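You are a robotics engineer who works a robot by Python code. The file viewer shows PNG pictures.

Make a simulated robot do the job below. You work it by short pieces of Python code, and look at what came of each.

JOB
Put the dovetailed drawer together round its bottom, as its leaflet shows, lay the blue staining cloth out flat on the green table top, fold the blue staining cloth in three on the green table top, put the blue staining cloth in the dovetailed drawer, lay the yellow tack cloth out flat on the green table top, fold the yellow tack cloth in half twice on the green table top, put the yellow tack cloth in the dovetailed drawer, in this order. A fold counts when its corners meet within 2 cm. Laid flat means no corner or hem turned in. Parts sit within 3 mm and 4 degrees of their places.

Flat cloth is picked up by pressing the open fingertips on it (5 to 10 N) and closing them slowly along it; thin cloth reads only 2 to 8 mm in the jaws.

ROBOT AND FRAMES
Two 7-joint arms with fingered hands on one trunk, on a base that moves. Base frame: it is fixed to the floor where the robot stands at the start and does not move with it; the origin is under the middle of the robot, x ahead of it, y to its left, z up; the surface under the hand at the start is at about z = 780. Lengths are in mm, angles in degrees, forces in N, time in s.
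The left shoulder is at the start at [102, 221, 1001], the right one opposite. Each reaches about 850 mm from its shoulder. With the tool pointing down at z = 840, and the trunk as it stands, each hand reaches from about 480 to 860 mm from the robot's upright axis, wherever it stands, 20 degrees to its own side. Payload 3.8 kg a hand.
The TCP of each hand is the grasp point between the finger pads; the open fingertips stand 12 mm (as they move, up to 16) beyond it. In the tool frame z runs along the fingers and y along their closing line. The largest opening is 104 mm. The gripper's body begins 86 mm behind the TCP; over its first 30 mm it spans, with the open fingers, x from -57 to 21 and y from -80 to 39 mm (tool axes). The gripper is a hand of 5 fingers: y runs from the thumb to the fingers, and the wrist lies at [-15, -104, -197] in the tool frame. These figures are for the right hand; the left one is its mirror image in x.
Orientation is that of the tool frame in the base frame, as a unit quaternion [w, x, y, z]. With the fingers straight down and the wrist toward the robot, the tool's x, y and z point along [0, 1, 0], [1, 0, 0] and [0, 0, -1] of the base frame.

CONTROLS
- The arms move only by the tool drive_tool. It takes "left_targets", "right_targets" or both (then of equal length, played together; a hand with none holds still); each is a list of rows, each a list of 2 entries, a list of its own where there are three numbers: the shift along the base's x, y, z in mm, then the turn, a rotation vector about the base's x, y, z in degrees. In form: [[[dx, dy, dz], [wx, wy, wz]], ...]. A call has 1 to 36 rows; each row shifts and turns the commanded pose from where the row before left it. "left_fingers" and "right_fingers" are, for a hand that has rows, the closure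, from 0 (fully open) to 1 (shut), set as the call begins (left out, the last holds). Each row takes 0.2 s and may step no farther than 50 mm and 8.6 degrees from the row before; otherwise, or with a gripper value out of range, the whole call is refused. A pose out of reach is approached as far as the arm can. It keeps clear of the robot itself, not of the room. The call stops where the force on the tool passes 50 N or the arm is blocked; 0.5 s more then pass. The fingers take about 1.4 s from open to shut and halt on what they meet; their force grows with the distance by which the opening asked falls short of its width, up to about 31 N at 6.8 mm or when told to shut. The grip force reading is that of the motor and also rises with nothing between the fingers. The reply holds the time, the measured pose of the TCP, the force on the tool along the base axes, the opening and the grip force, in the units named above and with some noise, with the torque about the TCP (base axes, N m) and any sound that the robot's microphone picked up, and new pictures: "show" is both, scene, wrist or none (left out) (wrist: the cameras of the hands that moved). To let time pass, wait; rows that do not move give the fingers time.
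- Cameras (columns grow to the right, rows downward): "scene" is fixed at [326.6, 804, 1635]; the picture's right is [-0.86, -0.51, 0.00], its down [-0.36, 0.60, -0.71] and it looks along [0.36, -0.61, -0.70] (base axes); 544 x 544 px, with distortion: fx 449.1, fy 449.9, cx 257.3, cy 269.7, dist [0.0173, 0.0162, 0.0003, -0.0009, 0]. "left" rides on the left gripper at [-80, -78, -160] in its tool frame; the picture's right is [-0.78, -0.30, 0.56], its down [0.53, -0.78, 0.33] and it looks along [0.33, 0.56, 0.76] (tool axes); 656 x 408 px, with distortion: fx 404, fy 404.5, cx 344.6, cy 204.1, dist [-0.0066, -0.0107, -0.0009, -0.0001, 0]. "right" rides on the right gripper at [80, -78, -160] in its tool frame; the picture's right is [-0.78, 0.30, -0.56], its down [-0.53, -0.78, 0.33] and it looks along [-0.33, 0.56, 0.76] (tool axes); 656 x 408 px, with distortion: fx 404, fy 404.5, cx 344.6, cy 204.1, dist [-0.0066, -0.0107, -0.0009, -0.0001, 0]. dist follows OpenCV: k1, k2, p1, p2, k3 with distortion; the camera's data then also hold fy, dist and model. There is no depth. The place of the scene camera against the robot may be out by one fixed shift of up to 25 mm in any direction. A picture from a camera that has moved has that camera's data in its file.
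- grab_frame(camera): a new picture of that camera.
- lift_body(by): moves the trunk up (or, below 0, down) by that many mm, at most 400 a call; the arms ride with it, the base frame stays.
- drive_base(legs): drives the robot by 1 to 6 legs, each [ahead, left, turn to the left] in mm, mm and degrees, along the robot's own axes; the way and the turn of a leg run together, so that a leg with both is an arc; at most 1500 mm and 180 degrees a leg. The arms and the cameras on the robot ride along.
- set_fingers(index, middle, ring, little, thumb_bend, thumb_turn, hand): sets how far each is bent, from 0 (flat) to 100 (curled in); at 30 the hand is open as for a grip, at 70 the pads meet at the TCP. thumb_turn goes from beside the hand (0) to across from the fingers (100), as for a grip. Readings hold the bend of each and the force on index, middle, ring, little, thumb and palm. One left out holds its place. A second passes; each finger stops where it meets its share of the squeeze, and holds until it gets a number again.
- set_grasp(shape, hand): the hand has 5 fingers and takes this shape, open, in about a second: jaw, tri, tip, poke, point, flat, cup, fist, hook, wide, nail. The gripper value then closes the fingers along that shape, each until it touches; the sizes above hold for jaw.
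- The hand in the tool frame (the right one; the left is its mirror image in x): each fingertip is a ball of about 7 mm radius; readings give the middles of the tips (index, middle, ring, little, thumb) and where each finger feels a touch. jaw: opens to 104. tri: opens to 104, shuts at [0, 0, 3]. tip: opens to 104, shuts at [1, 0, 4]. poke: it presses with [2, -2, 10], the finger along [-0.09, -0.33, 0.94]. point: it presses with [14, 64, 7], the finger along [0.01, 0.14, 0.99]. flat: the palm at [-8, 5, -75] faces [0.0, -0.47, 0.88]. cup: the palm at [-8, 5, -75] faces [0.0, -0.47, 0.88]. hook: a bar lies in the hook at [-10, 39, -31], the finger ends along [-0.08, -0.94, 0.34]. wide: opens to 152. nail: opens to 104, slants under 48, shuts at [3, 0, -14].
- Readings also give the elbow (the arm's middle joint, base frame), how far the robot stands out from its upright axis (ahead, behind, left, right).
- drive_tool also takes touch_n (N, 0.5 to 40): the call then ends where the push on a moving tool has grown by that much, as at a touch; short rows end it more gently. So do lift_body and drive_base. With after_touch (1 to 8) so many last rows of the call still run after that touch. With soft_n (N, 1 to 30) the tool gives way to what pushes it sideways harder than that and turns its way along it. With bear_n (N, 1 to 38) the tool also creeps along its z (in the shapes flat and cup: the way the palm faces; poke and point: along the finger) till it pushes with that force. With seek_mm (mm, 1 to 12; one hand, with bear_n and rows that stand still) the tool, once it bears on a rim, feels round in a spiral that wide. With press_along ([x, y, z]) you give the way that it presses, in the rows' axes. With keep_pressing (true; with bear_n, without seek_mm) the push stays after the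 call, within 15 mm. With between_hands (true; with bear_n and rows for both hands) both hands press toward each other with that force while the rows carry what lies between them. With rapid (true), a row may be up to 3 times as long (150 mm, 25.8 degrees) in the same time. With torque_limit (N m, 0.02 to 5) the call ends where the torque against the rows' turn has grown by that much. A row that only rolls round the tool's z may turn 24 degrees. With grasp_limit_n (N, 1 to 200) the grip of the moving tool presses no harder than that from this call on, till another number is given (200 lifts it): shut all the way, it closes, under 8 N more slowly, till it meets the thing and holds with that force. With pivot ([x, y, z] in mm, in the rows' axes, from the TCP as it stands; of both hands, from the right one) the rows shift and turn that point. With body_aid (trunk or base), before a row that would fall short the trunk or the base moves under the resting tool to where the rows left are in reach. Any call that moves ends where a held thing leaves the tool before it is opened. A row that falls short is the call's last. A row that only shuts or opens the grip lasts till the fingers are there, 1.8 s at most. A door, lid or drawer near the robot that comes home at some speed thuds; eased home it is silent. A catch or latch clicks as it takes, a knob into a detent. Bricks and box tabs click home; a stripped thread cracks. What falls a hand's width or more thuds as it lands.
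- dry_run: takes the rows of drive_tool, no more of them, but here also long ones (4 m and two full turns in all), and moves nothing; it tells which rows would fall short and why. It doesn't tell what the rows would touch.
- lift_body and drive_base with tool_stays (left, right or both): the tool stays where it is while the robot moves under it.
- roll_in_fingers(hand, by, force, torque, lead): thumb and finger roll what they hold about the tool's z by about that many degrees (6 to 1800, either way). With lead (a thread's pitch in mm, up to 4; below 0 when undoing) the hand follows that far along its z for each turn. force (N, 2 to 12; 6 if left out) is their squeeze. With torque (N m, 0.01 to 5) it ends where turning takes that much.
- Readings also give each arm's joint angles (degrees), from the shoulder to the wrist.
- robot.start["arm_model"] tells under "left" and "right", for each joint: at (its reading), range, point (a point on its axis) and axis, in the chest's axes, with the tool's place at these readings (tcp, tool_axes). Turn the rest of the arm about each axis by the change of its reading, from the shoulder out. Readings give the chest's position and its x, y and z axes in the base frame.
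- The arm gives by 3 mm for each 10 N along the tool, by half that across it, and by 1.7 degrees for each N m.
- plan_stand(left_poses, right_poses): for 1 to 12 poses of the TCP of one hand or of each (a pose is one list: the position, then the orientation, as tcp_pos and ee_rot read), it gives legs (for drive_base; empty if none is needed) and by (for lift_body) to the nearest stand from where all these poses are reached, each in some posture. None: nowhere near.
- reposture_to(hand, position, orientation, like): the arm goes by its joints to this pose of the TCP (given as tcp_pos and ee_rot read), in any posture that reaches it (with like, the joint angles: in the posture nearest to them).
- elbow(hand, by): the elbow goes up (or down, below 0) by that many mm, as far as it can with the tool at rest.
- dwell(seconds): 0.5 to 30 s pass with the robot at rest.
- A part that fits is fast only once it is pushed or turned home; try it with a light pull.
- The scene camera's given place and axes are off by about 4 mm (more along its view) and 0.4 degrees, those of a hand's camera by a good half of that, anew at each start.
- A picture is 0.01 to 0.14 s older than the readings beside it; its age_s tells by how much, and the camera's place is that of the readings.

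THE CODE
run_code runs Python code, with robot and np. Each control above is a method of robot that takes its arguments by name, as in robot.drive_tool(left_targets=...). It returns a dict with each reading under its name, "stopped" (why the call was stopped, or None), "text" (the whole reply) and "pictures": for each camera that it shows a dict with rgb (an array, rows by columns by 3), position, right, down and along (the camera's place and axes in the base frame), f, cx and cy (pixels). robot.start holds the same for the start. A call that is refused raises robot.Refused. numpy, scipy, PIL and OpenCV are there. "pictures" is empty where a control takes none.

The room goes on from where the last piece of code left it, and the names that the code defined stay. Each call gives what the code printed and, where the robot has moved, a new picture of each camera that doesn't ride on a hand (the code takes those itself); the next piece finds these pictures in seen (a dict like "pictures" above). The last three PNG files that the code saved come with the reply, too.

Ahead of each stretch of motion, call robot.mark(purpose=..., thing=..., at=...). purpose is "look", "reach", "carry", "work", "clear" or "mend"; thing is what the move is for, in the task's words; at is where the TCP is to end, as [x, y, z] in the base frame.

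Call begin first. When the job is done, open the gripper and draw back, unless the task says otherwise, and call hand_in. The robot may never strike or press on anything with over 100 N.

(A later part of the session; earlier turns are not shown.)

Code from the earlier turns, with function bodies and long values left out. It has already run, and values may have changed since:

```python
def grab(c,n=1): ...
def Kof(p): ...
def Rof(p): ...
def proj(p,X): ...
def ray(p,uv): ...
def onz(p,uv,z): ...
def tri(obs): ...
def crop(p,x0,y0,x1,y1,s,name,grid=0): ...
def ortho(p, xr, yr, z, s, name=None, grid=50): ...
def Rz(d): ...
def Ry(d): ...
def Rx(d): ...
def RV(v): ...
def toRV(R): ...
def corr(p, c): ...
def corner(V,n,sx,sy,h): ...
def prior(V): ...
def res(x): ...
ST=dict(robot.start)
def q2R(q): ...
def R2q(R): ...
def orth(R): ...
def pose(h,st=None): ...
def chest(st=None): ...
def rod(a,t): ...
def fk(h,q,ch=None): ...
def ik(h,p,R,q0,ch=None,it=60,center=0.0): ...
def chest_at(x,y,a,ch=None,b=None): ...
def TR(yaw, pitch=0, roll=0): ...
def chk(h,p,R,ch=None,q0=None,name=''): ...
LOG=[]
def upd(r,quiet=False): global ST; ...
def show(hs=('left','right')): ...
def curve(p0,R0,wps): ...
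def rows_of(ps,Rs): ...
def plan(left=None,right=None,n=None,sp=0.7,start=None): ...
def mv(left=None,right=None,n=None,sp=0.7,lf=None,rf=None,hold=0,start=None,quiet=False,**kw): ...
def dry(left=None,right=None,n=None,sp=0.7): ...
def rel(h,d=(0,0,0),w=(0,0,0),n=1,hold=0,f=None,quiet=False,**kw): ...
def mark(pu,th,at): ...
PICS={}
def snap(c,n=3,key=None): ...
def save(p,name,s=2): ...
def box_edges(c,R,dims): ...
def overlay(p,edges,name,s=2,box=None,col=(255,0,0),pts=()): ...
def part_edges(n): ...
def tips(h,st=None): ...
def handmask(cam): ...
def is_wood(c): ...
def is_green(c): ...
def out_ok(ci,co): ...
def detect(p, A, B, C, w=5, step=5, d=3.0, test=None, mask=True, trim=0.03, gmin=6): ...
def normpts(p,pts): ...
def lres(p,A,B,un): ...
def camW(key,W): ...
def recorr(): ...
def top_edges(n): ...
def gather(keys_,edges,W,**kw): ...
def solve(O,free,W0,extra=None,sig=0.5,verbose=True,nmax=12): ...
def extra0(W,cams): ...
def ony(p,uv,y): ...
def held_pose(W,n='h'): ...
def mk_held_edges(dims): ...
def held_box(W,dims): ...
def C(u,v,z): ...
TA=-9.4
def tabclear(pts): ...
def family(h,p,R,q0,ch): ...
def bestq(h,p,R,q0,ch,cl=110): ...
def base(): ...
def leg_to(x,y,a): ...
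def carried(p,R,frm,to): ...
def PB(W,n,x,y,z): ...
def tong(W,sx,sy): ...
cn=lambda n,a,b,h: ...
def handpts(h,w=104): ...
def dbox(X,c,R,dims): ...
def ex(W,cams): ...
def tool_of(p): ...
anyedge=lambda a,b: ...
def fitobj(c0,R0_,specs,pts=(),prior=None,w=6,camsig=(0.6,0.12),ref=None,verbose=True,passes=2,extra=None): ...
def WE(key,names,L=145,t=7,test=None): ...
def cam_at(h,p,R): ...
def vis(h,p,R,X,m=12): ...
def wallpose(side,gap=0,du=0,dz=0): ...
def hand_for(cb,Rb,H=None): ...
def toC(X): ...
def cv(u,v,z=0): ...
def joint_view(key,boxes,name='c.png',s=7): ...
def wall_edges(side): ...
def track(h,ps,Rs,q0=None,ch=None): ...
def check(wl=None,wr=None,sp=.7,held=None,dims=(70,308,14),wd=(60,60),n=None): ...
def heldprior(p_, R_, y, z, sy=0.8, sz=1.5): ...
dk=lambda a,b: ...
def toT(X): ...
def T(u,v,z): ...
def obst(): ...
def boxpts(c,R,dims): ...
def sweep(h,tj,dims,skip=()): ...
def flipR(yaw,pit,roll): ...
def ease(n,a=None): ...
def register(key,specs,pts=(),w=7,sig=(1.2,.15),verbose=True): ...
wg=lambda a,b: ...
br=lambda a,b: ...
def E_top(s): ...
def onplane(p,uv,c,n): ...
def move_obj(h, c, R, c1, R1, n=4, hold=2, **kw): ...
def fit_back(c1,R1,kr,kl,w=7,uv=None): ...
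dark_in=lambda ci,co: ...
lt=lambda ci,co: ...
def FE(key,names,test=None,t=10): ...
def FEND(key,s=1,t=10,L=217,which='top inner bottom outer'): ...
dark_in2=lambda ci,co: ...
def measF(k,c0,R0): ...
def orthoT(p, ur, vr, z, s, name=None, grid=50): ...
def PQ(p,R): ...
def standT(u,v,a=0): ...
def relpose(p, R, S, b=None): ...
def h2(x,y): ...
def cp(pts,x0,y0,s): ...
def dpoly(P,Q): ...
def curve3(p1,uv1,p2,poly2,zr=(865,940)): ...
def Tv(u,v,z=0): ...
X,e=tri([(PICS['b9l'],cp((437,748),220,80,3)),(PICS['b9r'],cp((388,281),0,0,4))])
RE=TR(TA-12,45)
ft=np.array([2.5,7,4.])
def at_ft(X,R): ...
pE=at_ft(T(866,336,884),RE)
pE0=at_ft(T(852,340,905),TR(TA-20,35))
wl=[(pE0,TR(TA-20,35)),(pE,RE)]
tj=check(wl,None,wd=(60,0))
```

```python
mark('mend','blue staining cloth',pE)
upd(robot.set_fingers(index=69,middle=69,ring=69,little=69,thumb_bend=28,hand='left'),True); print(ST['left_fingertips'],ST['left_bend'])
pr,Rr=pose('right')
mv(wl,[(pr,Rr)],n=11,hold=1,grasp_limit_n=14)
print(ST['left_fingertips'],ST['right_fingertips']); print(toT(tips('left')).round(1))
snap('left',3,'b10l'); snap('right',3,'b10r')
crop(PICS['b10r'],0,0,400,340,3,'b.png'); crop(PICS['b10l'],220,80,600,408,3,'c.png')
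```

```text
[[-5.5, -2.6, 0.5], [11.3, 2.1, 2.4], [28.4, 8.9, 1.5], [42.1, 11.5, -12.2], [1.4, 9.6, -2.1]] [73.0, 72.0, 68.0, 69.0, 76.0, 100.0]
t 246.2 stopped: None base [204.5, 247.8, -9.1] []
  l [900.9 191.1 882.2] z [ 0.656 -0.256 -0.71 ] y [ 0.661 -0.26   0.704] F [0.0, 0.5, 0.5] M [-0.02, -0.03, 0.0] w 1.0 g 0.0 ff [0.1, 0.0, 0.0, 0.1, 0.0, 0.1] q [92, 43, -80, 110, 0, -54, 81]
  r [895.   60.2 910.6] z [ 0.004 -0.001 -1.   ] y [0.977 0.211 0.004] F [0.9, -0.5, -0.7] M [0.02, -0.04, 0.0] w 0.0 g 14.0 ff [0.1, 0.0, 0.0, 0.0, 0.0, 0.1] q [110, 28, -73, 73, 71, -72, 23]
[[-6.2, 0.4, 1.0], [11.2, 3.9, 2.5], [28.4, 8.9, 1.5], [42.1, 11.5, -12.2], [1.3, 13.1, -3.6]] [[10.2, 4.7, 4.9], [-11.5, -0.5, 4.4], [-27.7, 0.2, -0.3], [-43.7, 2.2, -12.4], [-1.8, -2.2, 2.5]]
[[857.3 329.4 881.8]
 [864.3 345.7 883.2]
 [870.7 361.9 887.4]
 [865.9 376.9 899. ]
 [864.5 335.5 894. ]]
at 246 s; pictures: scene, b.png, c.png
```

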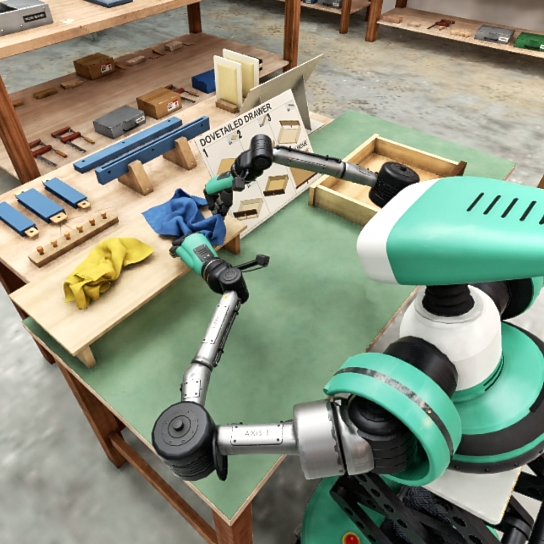

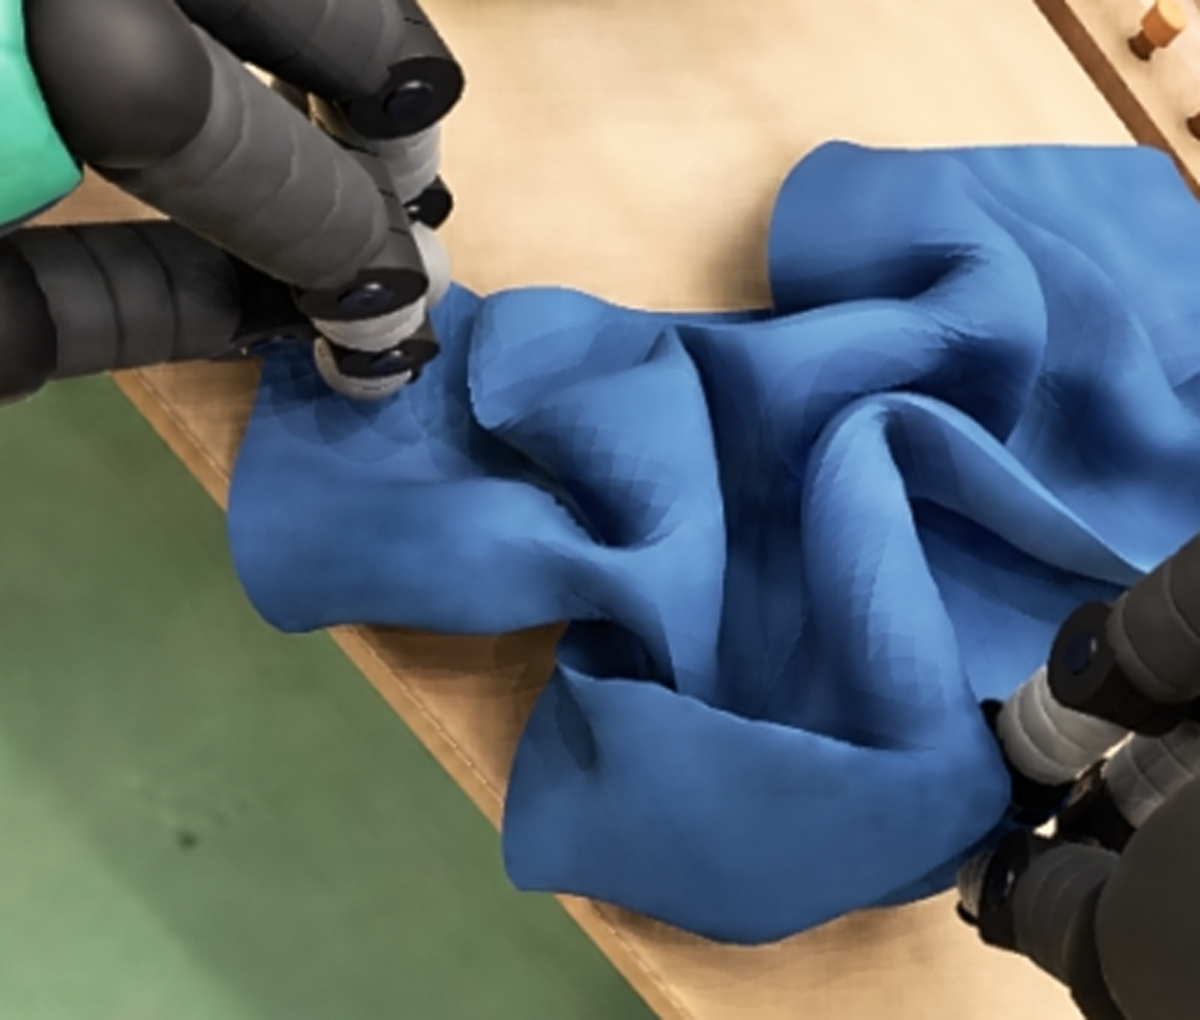

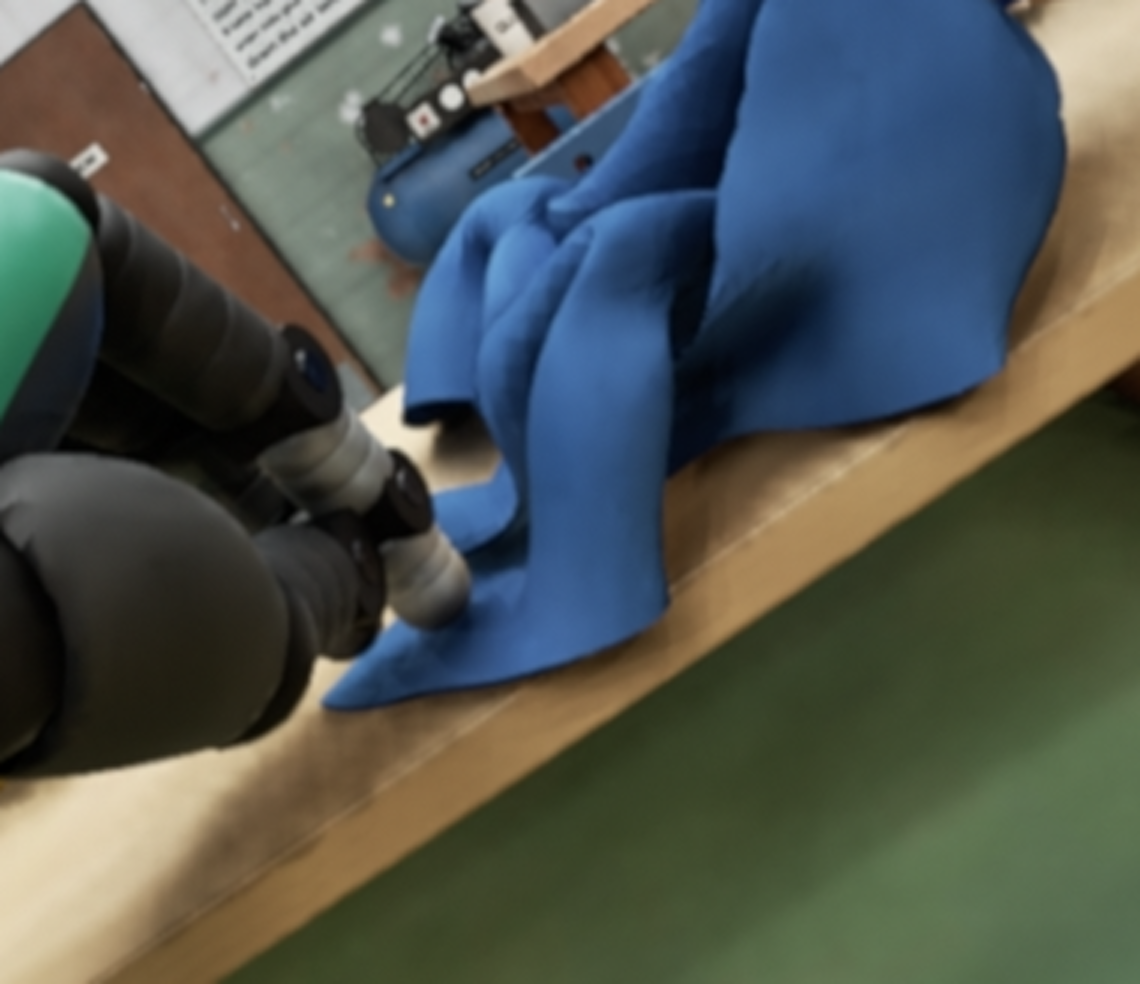

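```python
rel('left',Tv(-32,3,20),n=3,quiet=True)
rel('left',(0,0,0),n=2,f=0.82); print(ST['left_fingertips'],ST['left_bend'])
upd(robot.set_fingers(index=68,middle=68,ring=68,little=68,thumb_bend=28,hand='left'),True); print(ST['left_fingertips'],ST['left_bend']); print(toT(tips('left')).round(1))
```

```text
t 252.6 stopped: None base [204.5, 247.8, -9.1] []
  l [869.1 199.8 903.5] z [ 0.656 -0.256 -0.71 ] y [ 0.661 -0.26   0.704] F [0.7, 0.6, -0.8] M [0.02, 0.01, -0.05] w 9.1 g 0.1 ff [0.0, 0.0, 0.1, 0.0, 0.0, 0.1] q [93, 46, -78, 118, 3, -59, 79]
[[-5.8, -1.9, -1.2], [11.5, 4.4, 0.1], [28.3, 16.7, 1.0], [42.7, 18.0, -12.7], [0.5, 10.9, -7.9]] [74.0, 71.0, 62.0, 63.0, 78.0, 100.0]
[[-5.0, -4.4, -1.9], [10.5, 3.8, 1.2], [27.9, 11.3, 0.1], [41.9, 13.7, -11.7], [1.3, 10.2, -4.8]] [74.0, 72.0, 68.0, 68.0, 77.0, 100.0]
[[819.4 335.  901.7]
 [830.5 348.5 905.3]
 [838.5 364.6 911.4]
 [835.  379.6 921.5]
 [828.9 339.4 914.1]]
at 254 s; pictures: scene
```

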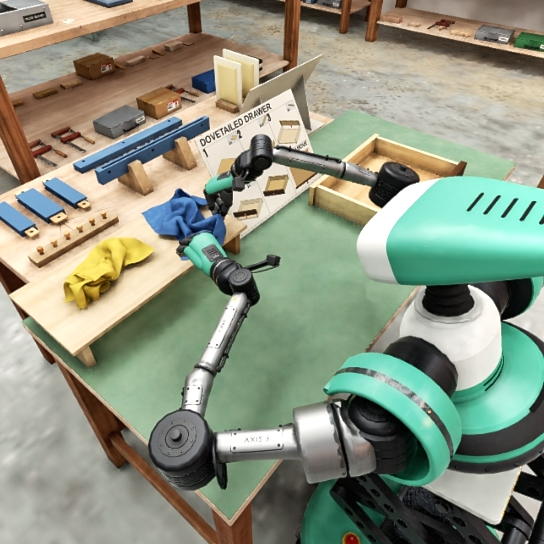

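```python
for l in LOG[-14:]: print(l['time_s'],l.get('left_finger_force'),l.get('right_finger_force'),l.get('left_width'),l.get('left_bend'),l.get('right_fingertips')[0],l.get('right_fingertips')[1],l.get('right_fingertips')[4])
print(ST['text'])
snap('left',2,'t1l'); snap('right',2,'t1r')
crop(PICS['t1r'],0,0,300,260,4,'b.png'); crop(PICS['t1l'],220,80,600,408,3,'c.png')
```

```text
220.4 0.0 0.1 46.2 [52.0, 52.0, 52.0, 52.0, 52.0, 100.0] [6.0, 27.2, 4.2] [-10.7, 27.4, 4.3] [0.2, -27.8, 2.9]
221.9 0.0 0.1 46.2 [52.0, 52.0, 52.0, 52.0, 52.0, 100.0] [6.0, 27.2, 4.2] [-10.7, 27.4, 4.3] [0.2, -27.8, 2.9]
224.2 0.0 30.1 46.2 [52.0, 52.0, 52.0, 52.0, 52.0, 100.0] [8.1, 6.7, 5.3] [-12.5, -1.2, 2.2] [-1.0, -4.5, 3.2]
226.3 0.1 31.1 46.2 [52.0, 52.0, 52.0, 52.0, 52.0, 100.0] [6.5, 6.4, 4.5] [-10.8, -3.2, 2.7] [-0.9, -2.7, 2.4]
229.0 0.1 31.1 30.9 [58.0, 57.0, 58.0, 57.0, 58.0, 100.0] [6.5, 6.4, 4.5] [-10.8, -3.2, 2.7] [-0.9, -2.7, 2.4]
230.4 0.1 30.9 32.8 [58.0, 58.0, 58.0, 57.0, 58.0, 100.0] [6.5, 6.4, 4.5] [-10.8, -3.2, 2.7] [-0.9, -2.7, 2.4]
232.5 7.3 31.0 0.0 [70.0, 71.0, 71.0, 72.0, 70.0, 100.0] [6.5, 6.4, 4.5] [-10.8, -3.2, 2.7] [-0.9, -2.7, 2.4]
233.0 31.4 31.2 0.0 [70.0, 72.0, 71.0, 72.0, 70.0, 100.0] [6.5, 6.4, 4.5] [-10.8, -3.2, 2.7] [-0.9, -2.7, 2.4]
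234.7 31.1 31.1 0.0 [70.0, 71.0, 71.0, 71.0, 70.0, 100.0] [6.5, 6.4, 4.5] [-10.8, -3.2, 2.7] [-0.9, -2.7, 2.4]
243.1 0.1 31.1 0.0 [73.0, 72.0, 68.0, 69.0, 76.0, 100.0] [6.5, 6.4, 4.5] [-10.8, -3.2, 2.7] [-0.9, -2.7, 2.4]
246.2 0.0 14.0 1.0 [72.0, 71.0, 68.0, 69.0, 73.0, 100.0] [10.2, 4.7, 4.9] [-11.5, -0.5, 4.4] [-1.8, -2.2, 2.5]
247.2 0.1 13.9 1.0 [72.0, 71.0, 68.0, 69.0, 73.0, 100.0] [10.2, 4.7, 4.9] [-11.5, -0.5, 4.4] [-1.8, -2.2, 2.5]
252.6 0.1 14.4 9.1 [74.0, 71.0, 62.0, 63.0, 78.0, 100.0] [10.2, 4.7, 4.9] [-11.5, -0.5, 4.4] [-1.8, -2.2, 2.5]
253.8 0.0 13.7 0.4 [74.0, 72.0, 68.0, 68.0, 77.0, 100.0] [10.2, 4.7, 4.9] [-11.5, -0.5, 4.4] [-1.8, -2.2, 2.5]
time_s: 253.8
left_tcp_pos: [869.1, 199.7, 903.5]
left_ee_rot: [0.314, 0.764, 0.521, 0.215]
left_force: [0.7, -0.3, 0.0]
left_mean force: [0.21, -0.01, 0.21]
left_ft_torque: [-0.05, -0.01, 0.01]
left_width: 0.4
left_finger_force: 0.0
left_shape: fingers
left_bend: [74.0, 72.0, 68.0, 68.0, 77.0, 100.0]
left_finger forces: [0.1, 0.0, 0.1, 0.0, 0.0, 0.0]
left_fingertips: [[-5.0, -4.4, -1.9], [10.5, 3.8, 1.2], [27.9, 11.3, 0.1], [41.9, 13.7, -11.7], [1.3, 10.2, -4.8]]
left_joint angles: [93.0, 46.1, -78.5, 117.5, 3.0, -58.9, 79.1]
left_elbow: [587.6, 607.3, 947.7]
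right_tcp_pos: [895.0, 60.2, 910.6]
right_ee_rot: [0.002, 0.628, 0.778, 0.001]
right_force: [-0.3, 0.5, 0.1]
right_mean force: [0.18, -0.04, -0.05]
right_ft_torque: [-0.02, -0.02, 0.01]
right_width: 0.0
right_finger_force: 13.7
right_shape: jaw
right_bend: [68.0, 72.0, 72.0, 72.0, 70.0, 100.0]
right_finger forces: [0.1, 0.1, 0.0, 0.0, 0.1, 0.1]
right_fingertips: [[10.2, 4.7, 4.9], [-11.5, -0.5, 4.4], [-27.7, 0.2, -0.3], [-43.7, 2.2, -12.4], [-1.8, -2.2, 2.5]]
right_joint angles: [109.9, 27.7, -73.3, 72.9, 71.0, -72.3, 23.4]
right_elbow: [521.3, -134.2, 1015.5]
trunk travel left (down, up): [-100.0, 356.0]
robot x, y, heading: [204.5, 247.8, -9.1]
stands out: [759.0, 352.0, 477.0, 408.0]
chest position: [268.0, 241.5, 1015.4]
chest axes: [[0.9341, -0.1513, -0.3234], [0.1598, 0.9871, 0.0], [0.3193, -0.0517, 0.9463]]
at 254 s; pictures: b.png, c.png
```

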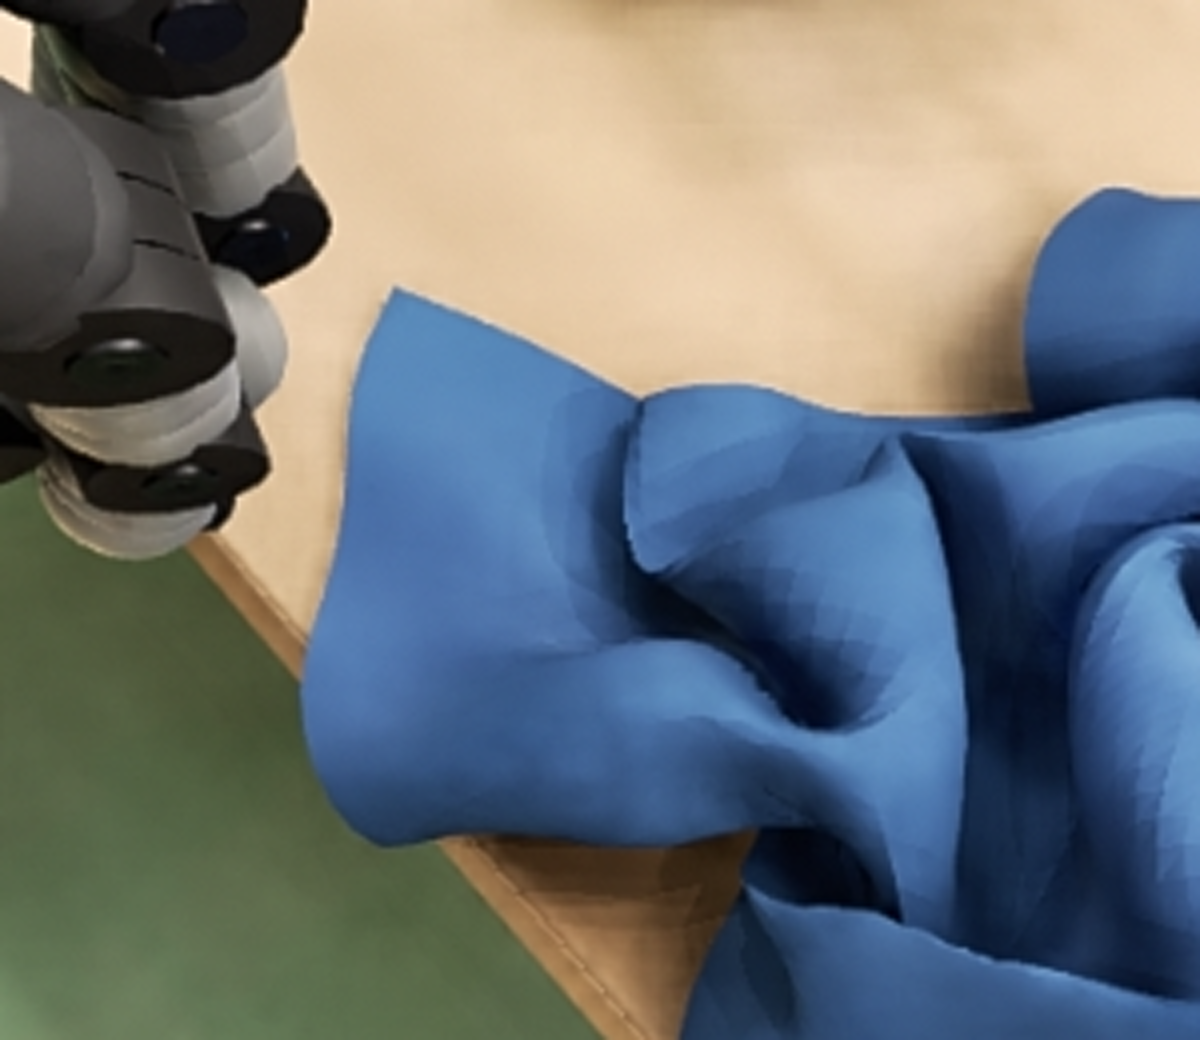

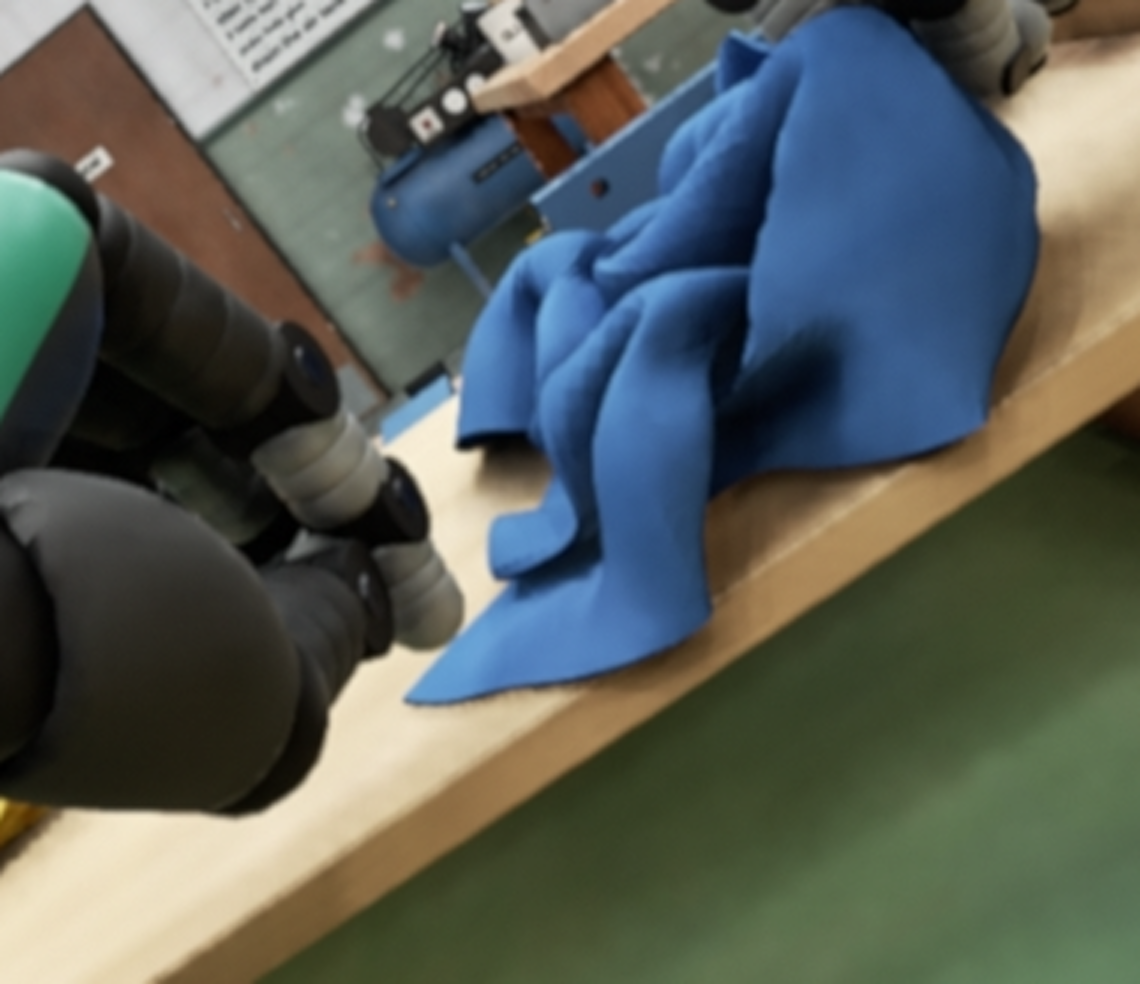

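```python
rel('left',(0,0,0),n=3,f=0.2,grasp_limit_n=200); print(ST['left_fingertips'],ST['left_bend']); print(toT(tips('left')).round(1))
```

```text
t 255.6 stopped: None base [204.5, 247.8, -9.1] []
  l [869.1 199.7 903.5] z [ 0.656 -0.256 -0.71 ] y [ 0.661 -0.26   0.704] F [0.3, -0.1, 0.5] M [0.0, -0.01, 0.03] w 82.6 g 0.0 ff [0.0, 0.1, 0.0, 0.0, 0.1, 0.1] q [93, 46, -78, 118, 3, -59, 79]
[[-5.9, 48.7, 4.2], [10.7, 48.7, 3.5], [28.6, 48.1, -0.1], [42.7, 49.1, -14.9], [-0.6, -50.0, 2.5]] [38.0, 38.0, 38.0, 39.0, 39.0, 99.0]
[[860.3 325.4 934.8]
 [863.3 341.7 935.3]
 [864.1 359.8 937.5]
 [857.5 375.6 948.7]
 [791.7 345.4 866.5]]
at 256 s; pictures: scene
```

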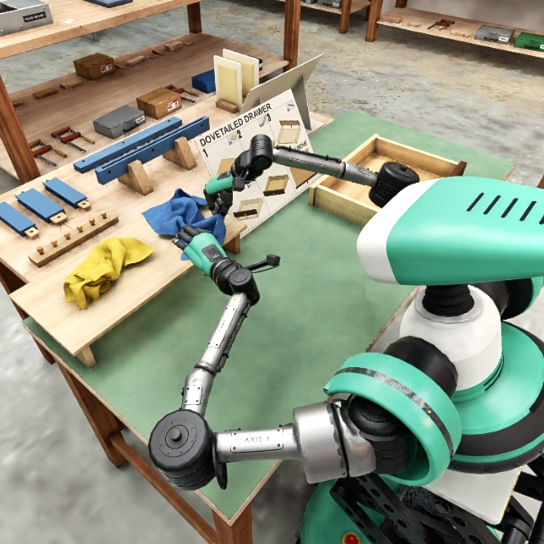

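```python
upd(robot.set_fingers(index=68,middle=68,ring=66,little=66,thumb_bend=25,hand='left'),True); print(ST['left_fingertips'],ST['left_bend'])
tf=np.array(ST['left_fingertips']); ft=tf[:2].mean(0)
if tf[4][1]<-55:
    pE=at_ft(T(866,336,883),RE)
    mv([(pE+Tv(-8,0,9),RE),(pE,RE)],n=5,hold=0); print(toT(tips('left')).round(1))
    rel('left',(0,0,-4),n=2,hold=2,bear_n=3,press_along=[0,0,-1]); print(toT(tips('left')).round(1))
    mark('work','blue staining cloth',pose('left')[0]+Tv(-33,0,0))
    rel('left',Tv(-32,0,0),n=6,hold=1,bear_n=3,press_along=[0,0,-1]); print(toT(tips('left')).round(1))
    snap('left',2,'t2l'); snap('right',2,'t2r')
    crop(PICS['t2r'],0,0,400,340,3,'b.png'); crop(PICS['t2l'],220,80,600,408,3,'c.png')
```

```text
[[-5.6, 9.9, 3.6], [11.6, 9.8, 4.1], [27.8, 12.7, 1.1], [43.0, 15.1, -11.5], [2.0, -63.6, -0.7]] [67.0, 68.0, 65.0, 66.0, 34.0, 99.0]
t 258.3 stopped: None base [204.5, 247.8, -9.1] []
  l [899.8 191.5 878.1] z [ 0.662 -0.258 -0.704] y [ 0.654 -0.26   0.71 ] F [1.2, -0.6, 0.6] M [0.01, 0.01, -0.02] w 58.9 g 0.0 ff [0.0, 0.0, 0.0, 0.0, 0.0, 0.1] q [91, 43, -80, 110, -2, -54, 81]
[[864.6 328.4 882.6]
 [868.5 345.2 882.2]
 [871.8 361.  886.4]
 [867.8 377.4 897.1]
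 [812.6 347.5 833.4]]
t 259.4 stopped: None base [204.5, 247.8, -9.1] []
  l [898.2 191.3 872.5] z [ 0.666 -0.261 -0.699] y [ 0.65  -0.258  0.715] F [-0.2, 0.3, 3.9] M [0.0, -0.07, 0.01] w 59.3 g 0.1 ff [0.0, 0.0, 0.0, 0.1, 0.1, 0.1] q [90, 42, -80, 110, -3, -54, 82]
[[863.  328.  877. ]
 [866.9 344.7 876.7]
 [870.2 360.6 880.9]
 [866.2 376.9 891.4]
 [811.4 346.9 827.5]]
t 261.2 stopped: None base [204.5, 247.8, -9.1] []
  l [867.9 197.3 871.1] z [ 0.665 -0.259 -0.7  ] y [ 0.651 -0.258  0.714] F [0.9, -0.2, 2.4] M [0.02, -0.04, 0.0] w 60.2 g 0.0 ff [0.0, 0.0, 0.0, 0.1, 0.1, 0.0] q [88, 45, -79, 117, -4, -58, 82]
[[833.2 328.7 876. ]
 [838.6 343.8 876. ]
 [839.3 361.6 879.5]
 [835.3 377.9 890. ]
 [780.4 347.9 826.2]]
at 261 s; pictures: scene, b.png, c.png
```

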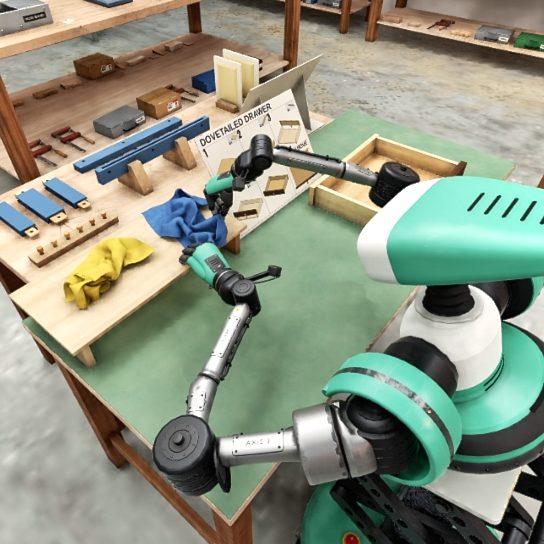

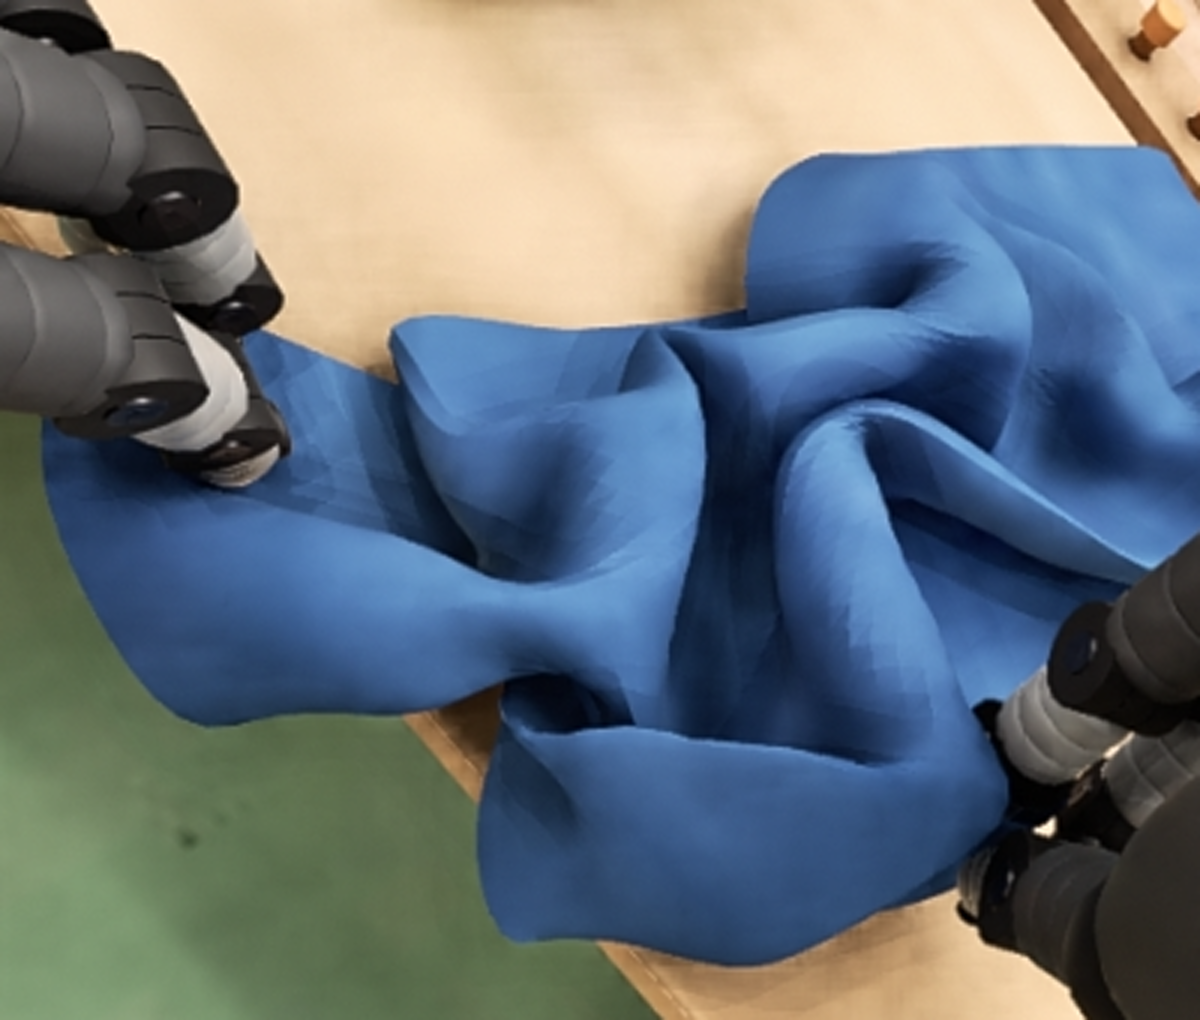

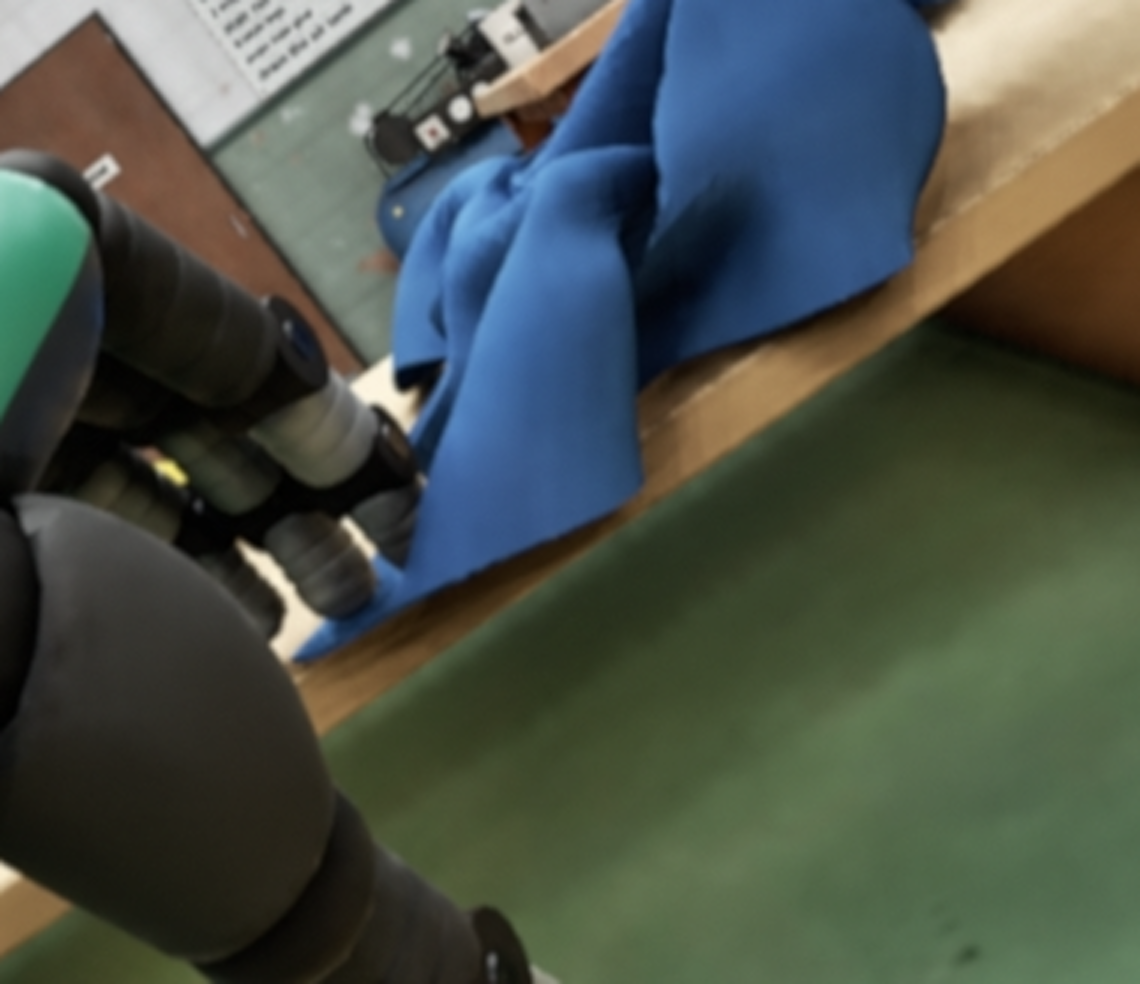

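```python
upd(robot.set_fingers(thumb_bend=63,hand='left'),True); print(ST['left_fingertips'],ST['left_bend'],ST['left_force'])
rel('left',Tv(-4,0,5),n=2,hold=2,f=1.0,grasp_limit_n=10); print(ST['left_fingertips'],toT(tips('left')).round(1))
snap('left',2,'t3l'); snap('right',2,'t3r')
crop(PICS['t3r'],0,0,400,340,3,'b.png'); crop(PICS['t3l'],220,80,600,408,3,'c.png')
```

```text
[[-5.6, 10.9, 4.1], [10.3, 12.4, 5.7], [27.8, 12.7, 1.1], [43.0, 15.1, -11.5], [-4.2, -16.7, 4.5]] [66.0, 66.0, 66.0, 66.0, 63.0, 99.0] [0.5, 0.6, 3.3]
t 263.5 stopped: None base [204.5, 247.8, -9.1] []
  l [862.  196.6 875.7] z [ 0.663 -0.259 -0.703] y [ 0.653 -0.259  0.711] F [0.0, 1.5, 0.8] M [-0.01, -0.01, 0.01] w 0.0 g 9.8 ff [0.1, 0.0, 0.0, 0.0, 0.1, 0.0] q [89, 46, -79, 118, -3, -59, 82]
[[-6.4, 1.7, 4.0], [11.3, 6.8, 4.1], [28.0, 0.1, 0.3], [43.2, 1.7, -11.9], [-0.2, -11.4, 4.7]] [[820.9 327.6 874.1]
 [828.2 344.2 877.7]
 [824.5 362.1 875.6]
 [820.2 378.5 885.4]
 [813.7 335.6 864.3]]
at 264 s; pictures: scene, b.png, c.png
```

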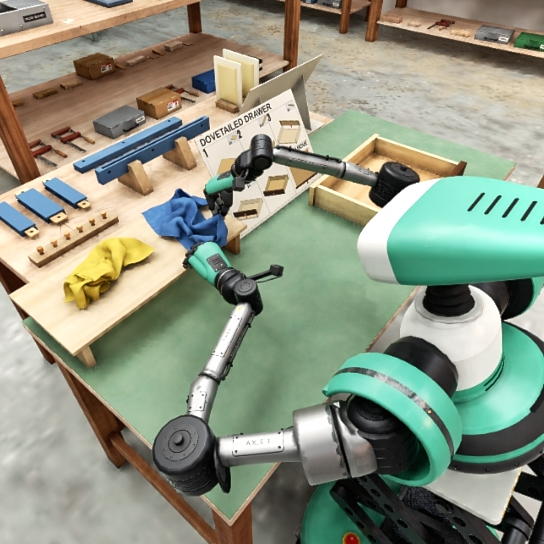

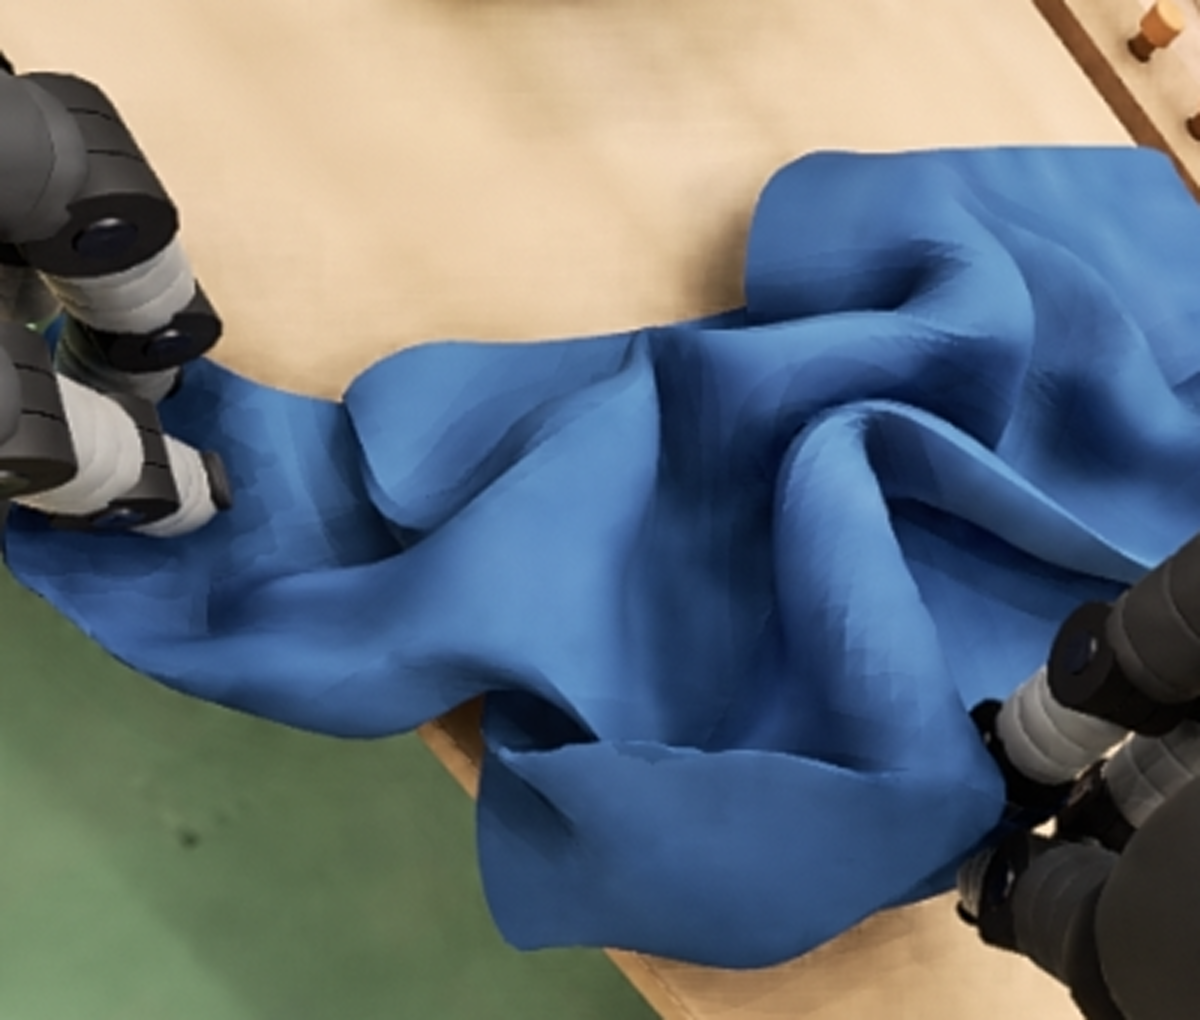

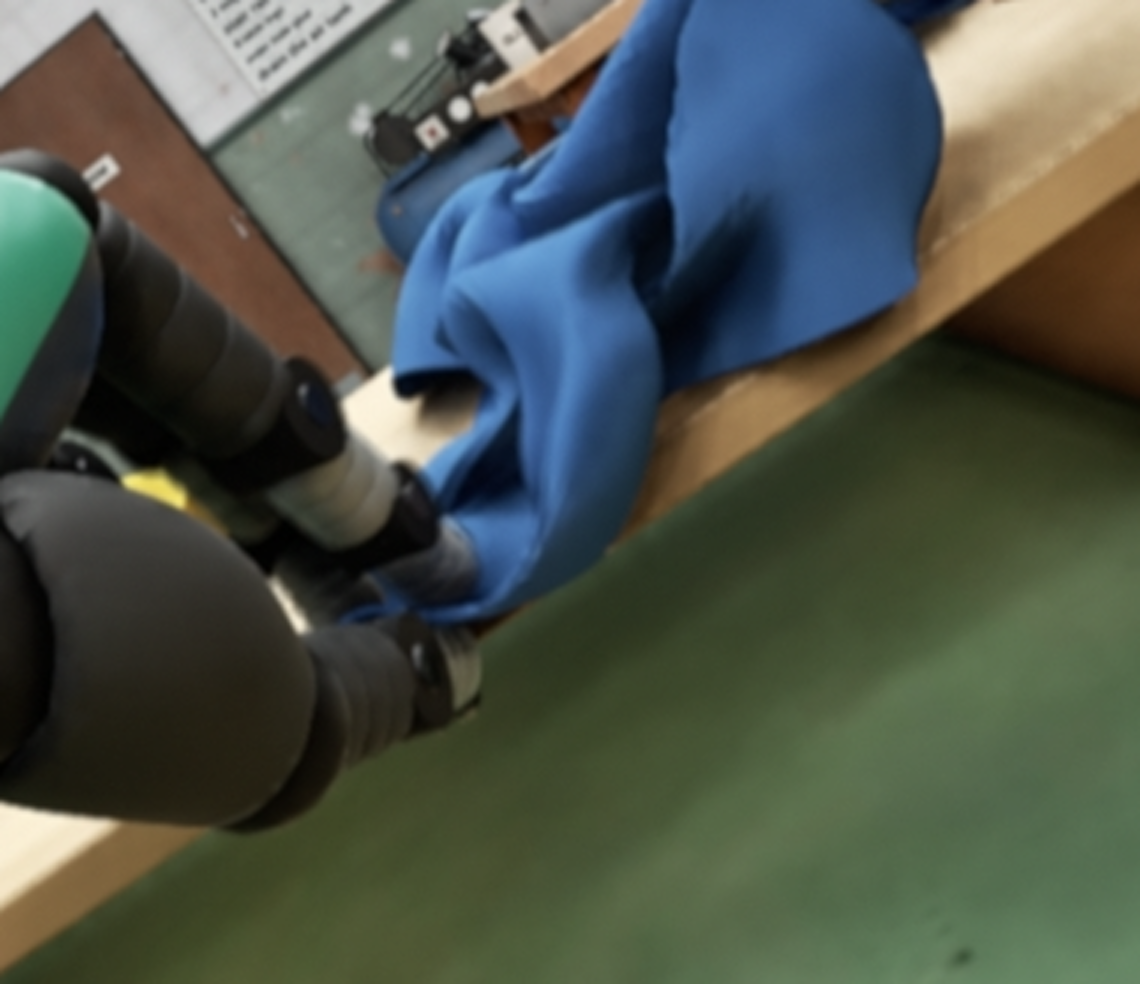

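```python
wl=[(T(800,350,940),TR(TA-12,35)),(T(770,375,1040),TR(TA-10,15))]; wr=[(T(840,190,970),TR(TA+15,5)),(T(770,160,1040),TR(TA+10,15))]
tj=check(wl,wr,wd=(0,0)); r=dry(wl,wr)
if 'every row is in reach' in r['text']:
    mark('carry','blue staining cloth',wl[-1][0])
    mv(wl,wr,n=12,hold=2)
    print(ST['left_fingertips'],ST['right_fingertips'])
    snap('left',2,'h1l'); snap('right',2,'h1r'); snap('scene',4,'h1s')
    save(PICS['h1l'],'a.png',1.5); save(PICS['h1r'],'b.png',1.5); crop(PICS['h1s'],100,120,340,360,4,'c.png')
```

```text
left rows 7 maxerr 0 min margin 24 elbow clear 149 end q [118.  41. -66. 106.  63. -85.  51.] [ 597.  588. 1052.]
right rows 7 maxerr 0 min margin 32 elbow clear 228 end q [118.  47. -67. 107.  66. -83.  48.] [ 448. -209. 1051.]
hand-hand [129, 133, 138, 144, 120, 101, 95, 98]
7 rows; every row is in reach
left fingertips at the last pose, as now bent (base frame): [[823.0, 236.0, 1038.0], [831.0, 253.0, 1038.0], [831.0, 271.0, 1041.0], [835.0, 286.0, 1053.0], [813.0, 247.0, 1034.0]]
right fingertips at the last pose, as now bent (base frame): [[792.0, 42.0, 1035.0], [786.0, 20.0, 1035.0], [786.0, 4.0, 1039.0], [785.0, -11.0, 1051.0], [785.0, 30.0, 1037.0]]
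t 266.8 stopped: None base [204.5, 247.8, -9.1] []
  l [ 821.8  245.2 1040.2] z [ 0.245 -0.087 -0.966] y [ 0.909 -0.325  0.26 ] F [-0.2, 0.2, 0.5] M [-0.03, 0.0, 0.0] w 0.0 g 9.6 ff [0.0, 0.1, 0.1, 0.0, 0.1, 0.0] q [117, 41, -65, 106, 63, -85, 50]
  r [ 785.    33.1 1038.9] z [ 0.261 -0.001 -0.965] y [0.965 0.017 0.261] F [-0.1, -0.3, -0.9] M [0.03, -0.01, 0.0] w 0.0 g 14.1 ff [0.0, 0.0, 0.1, 0.1, 0.0, 0.0] q [118, 47, -66, 108, 66, -83, 48]
[[-6.8, 3.2, 3.8], [10.6, 3.9, 4.7], [28.0, 0.1, 0.3], [43.2, 1.7, -11.9], [-0.1, -10.0, 4.3]] [[10.2, 4.7, 4.9], [-11.5, -0.5, 4.4], [-27.7, 0.2, -0.3], [-43.7, 2.2, -12.4], [-1.8, -2.2, 2.5]]
at 267 s; pictures: scene, a.png, b.png, c.png
```

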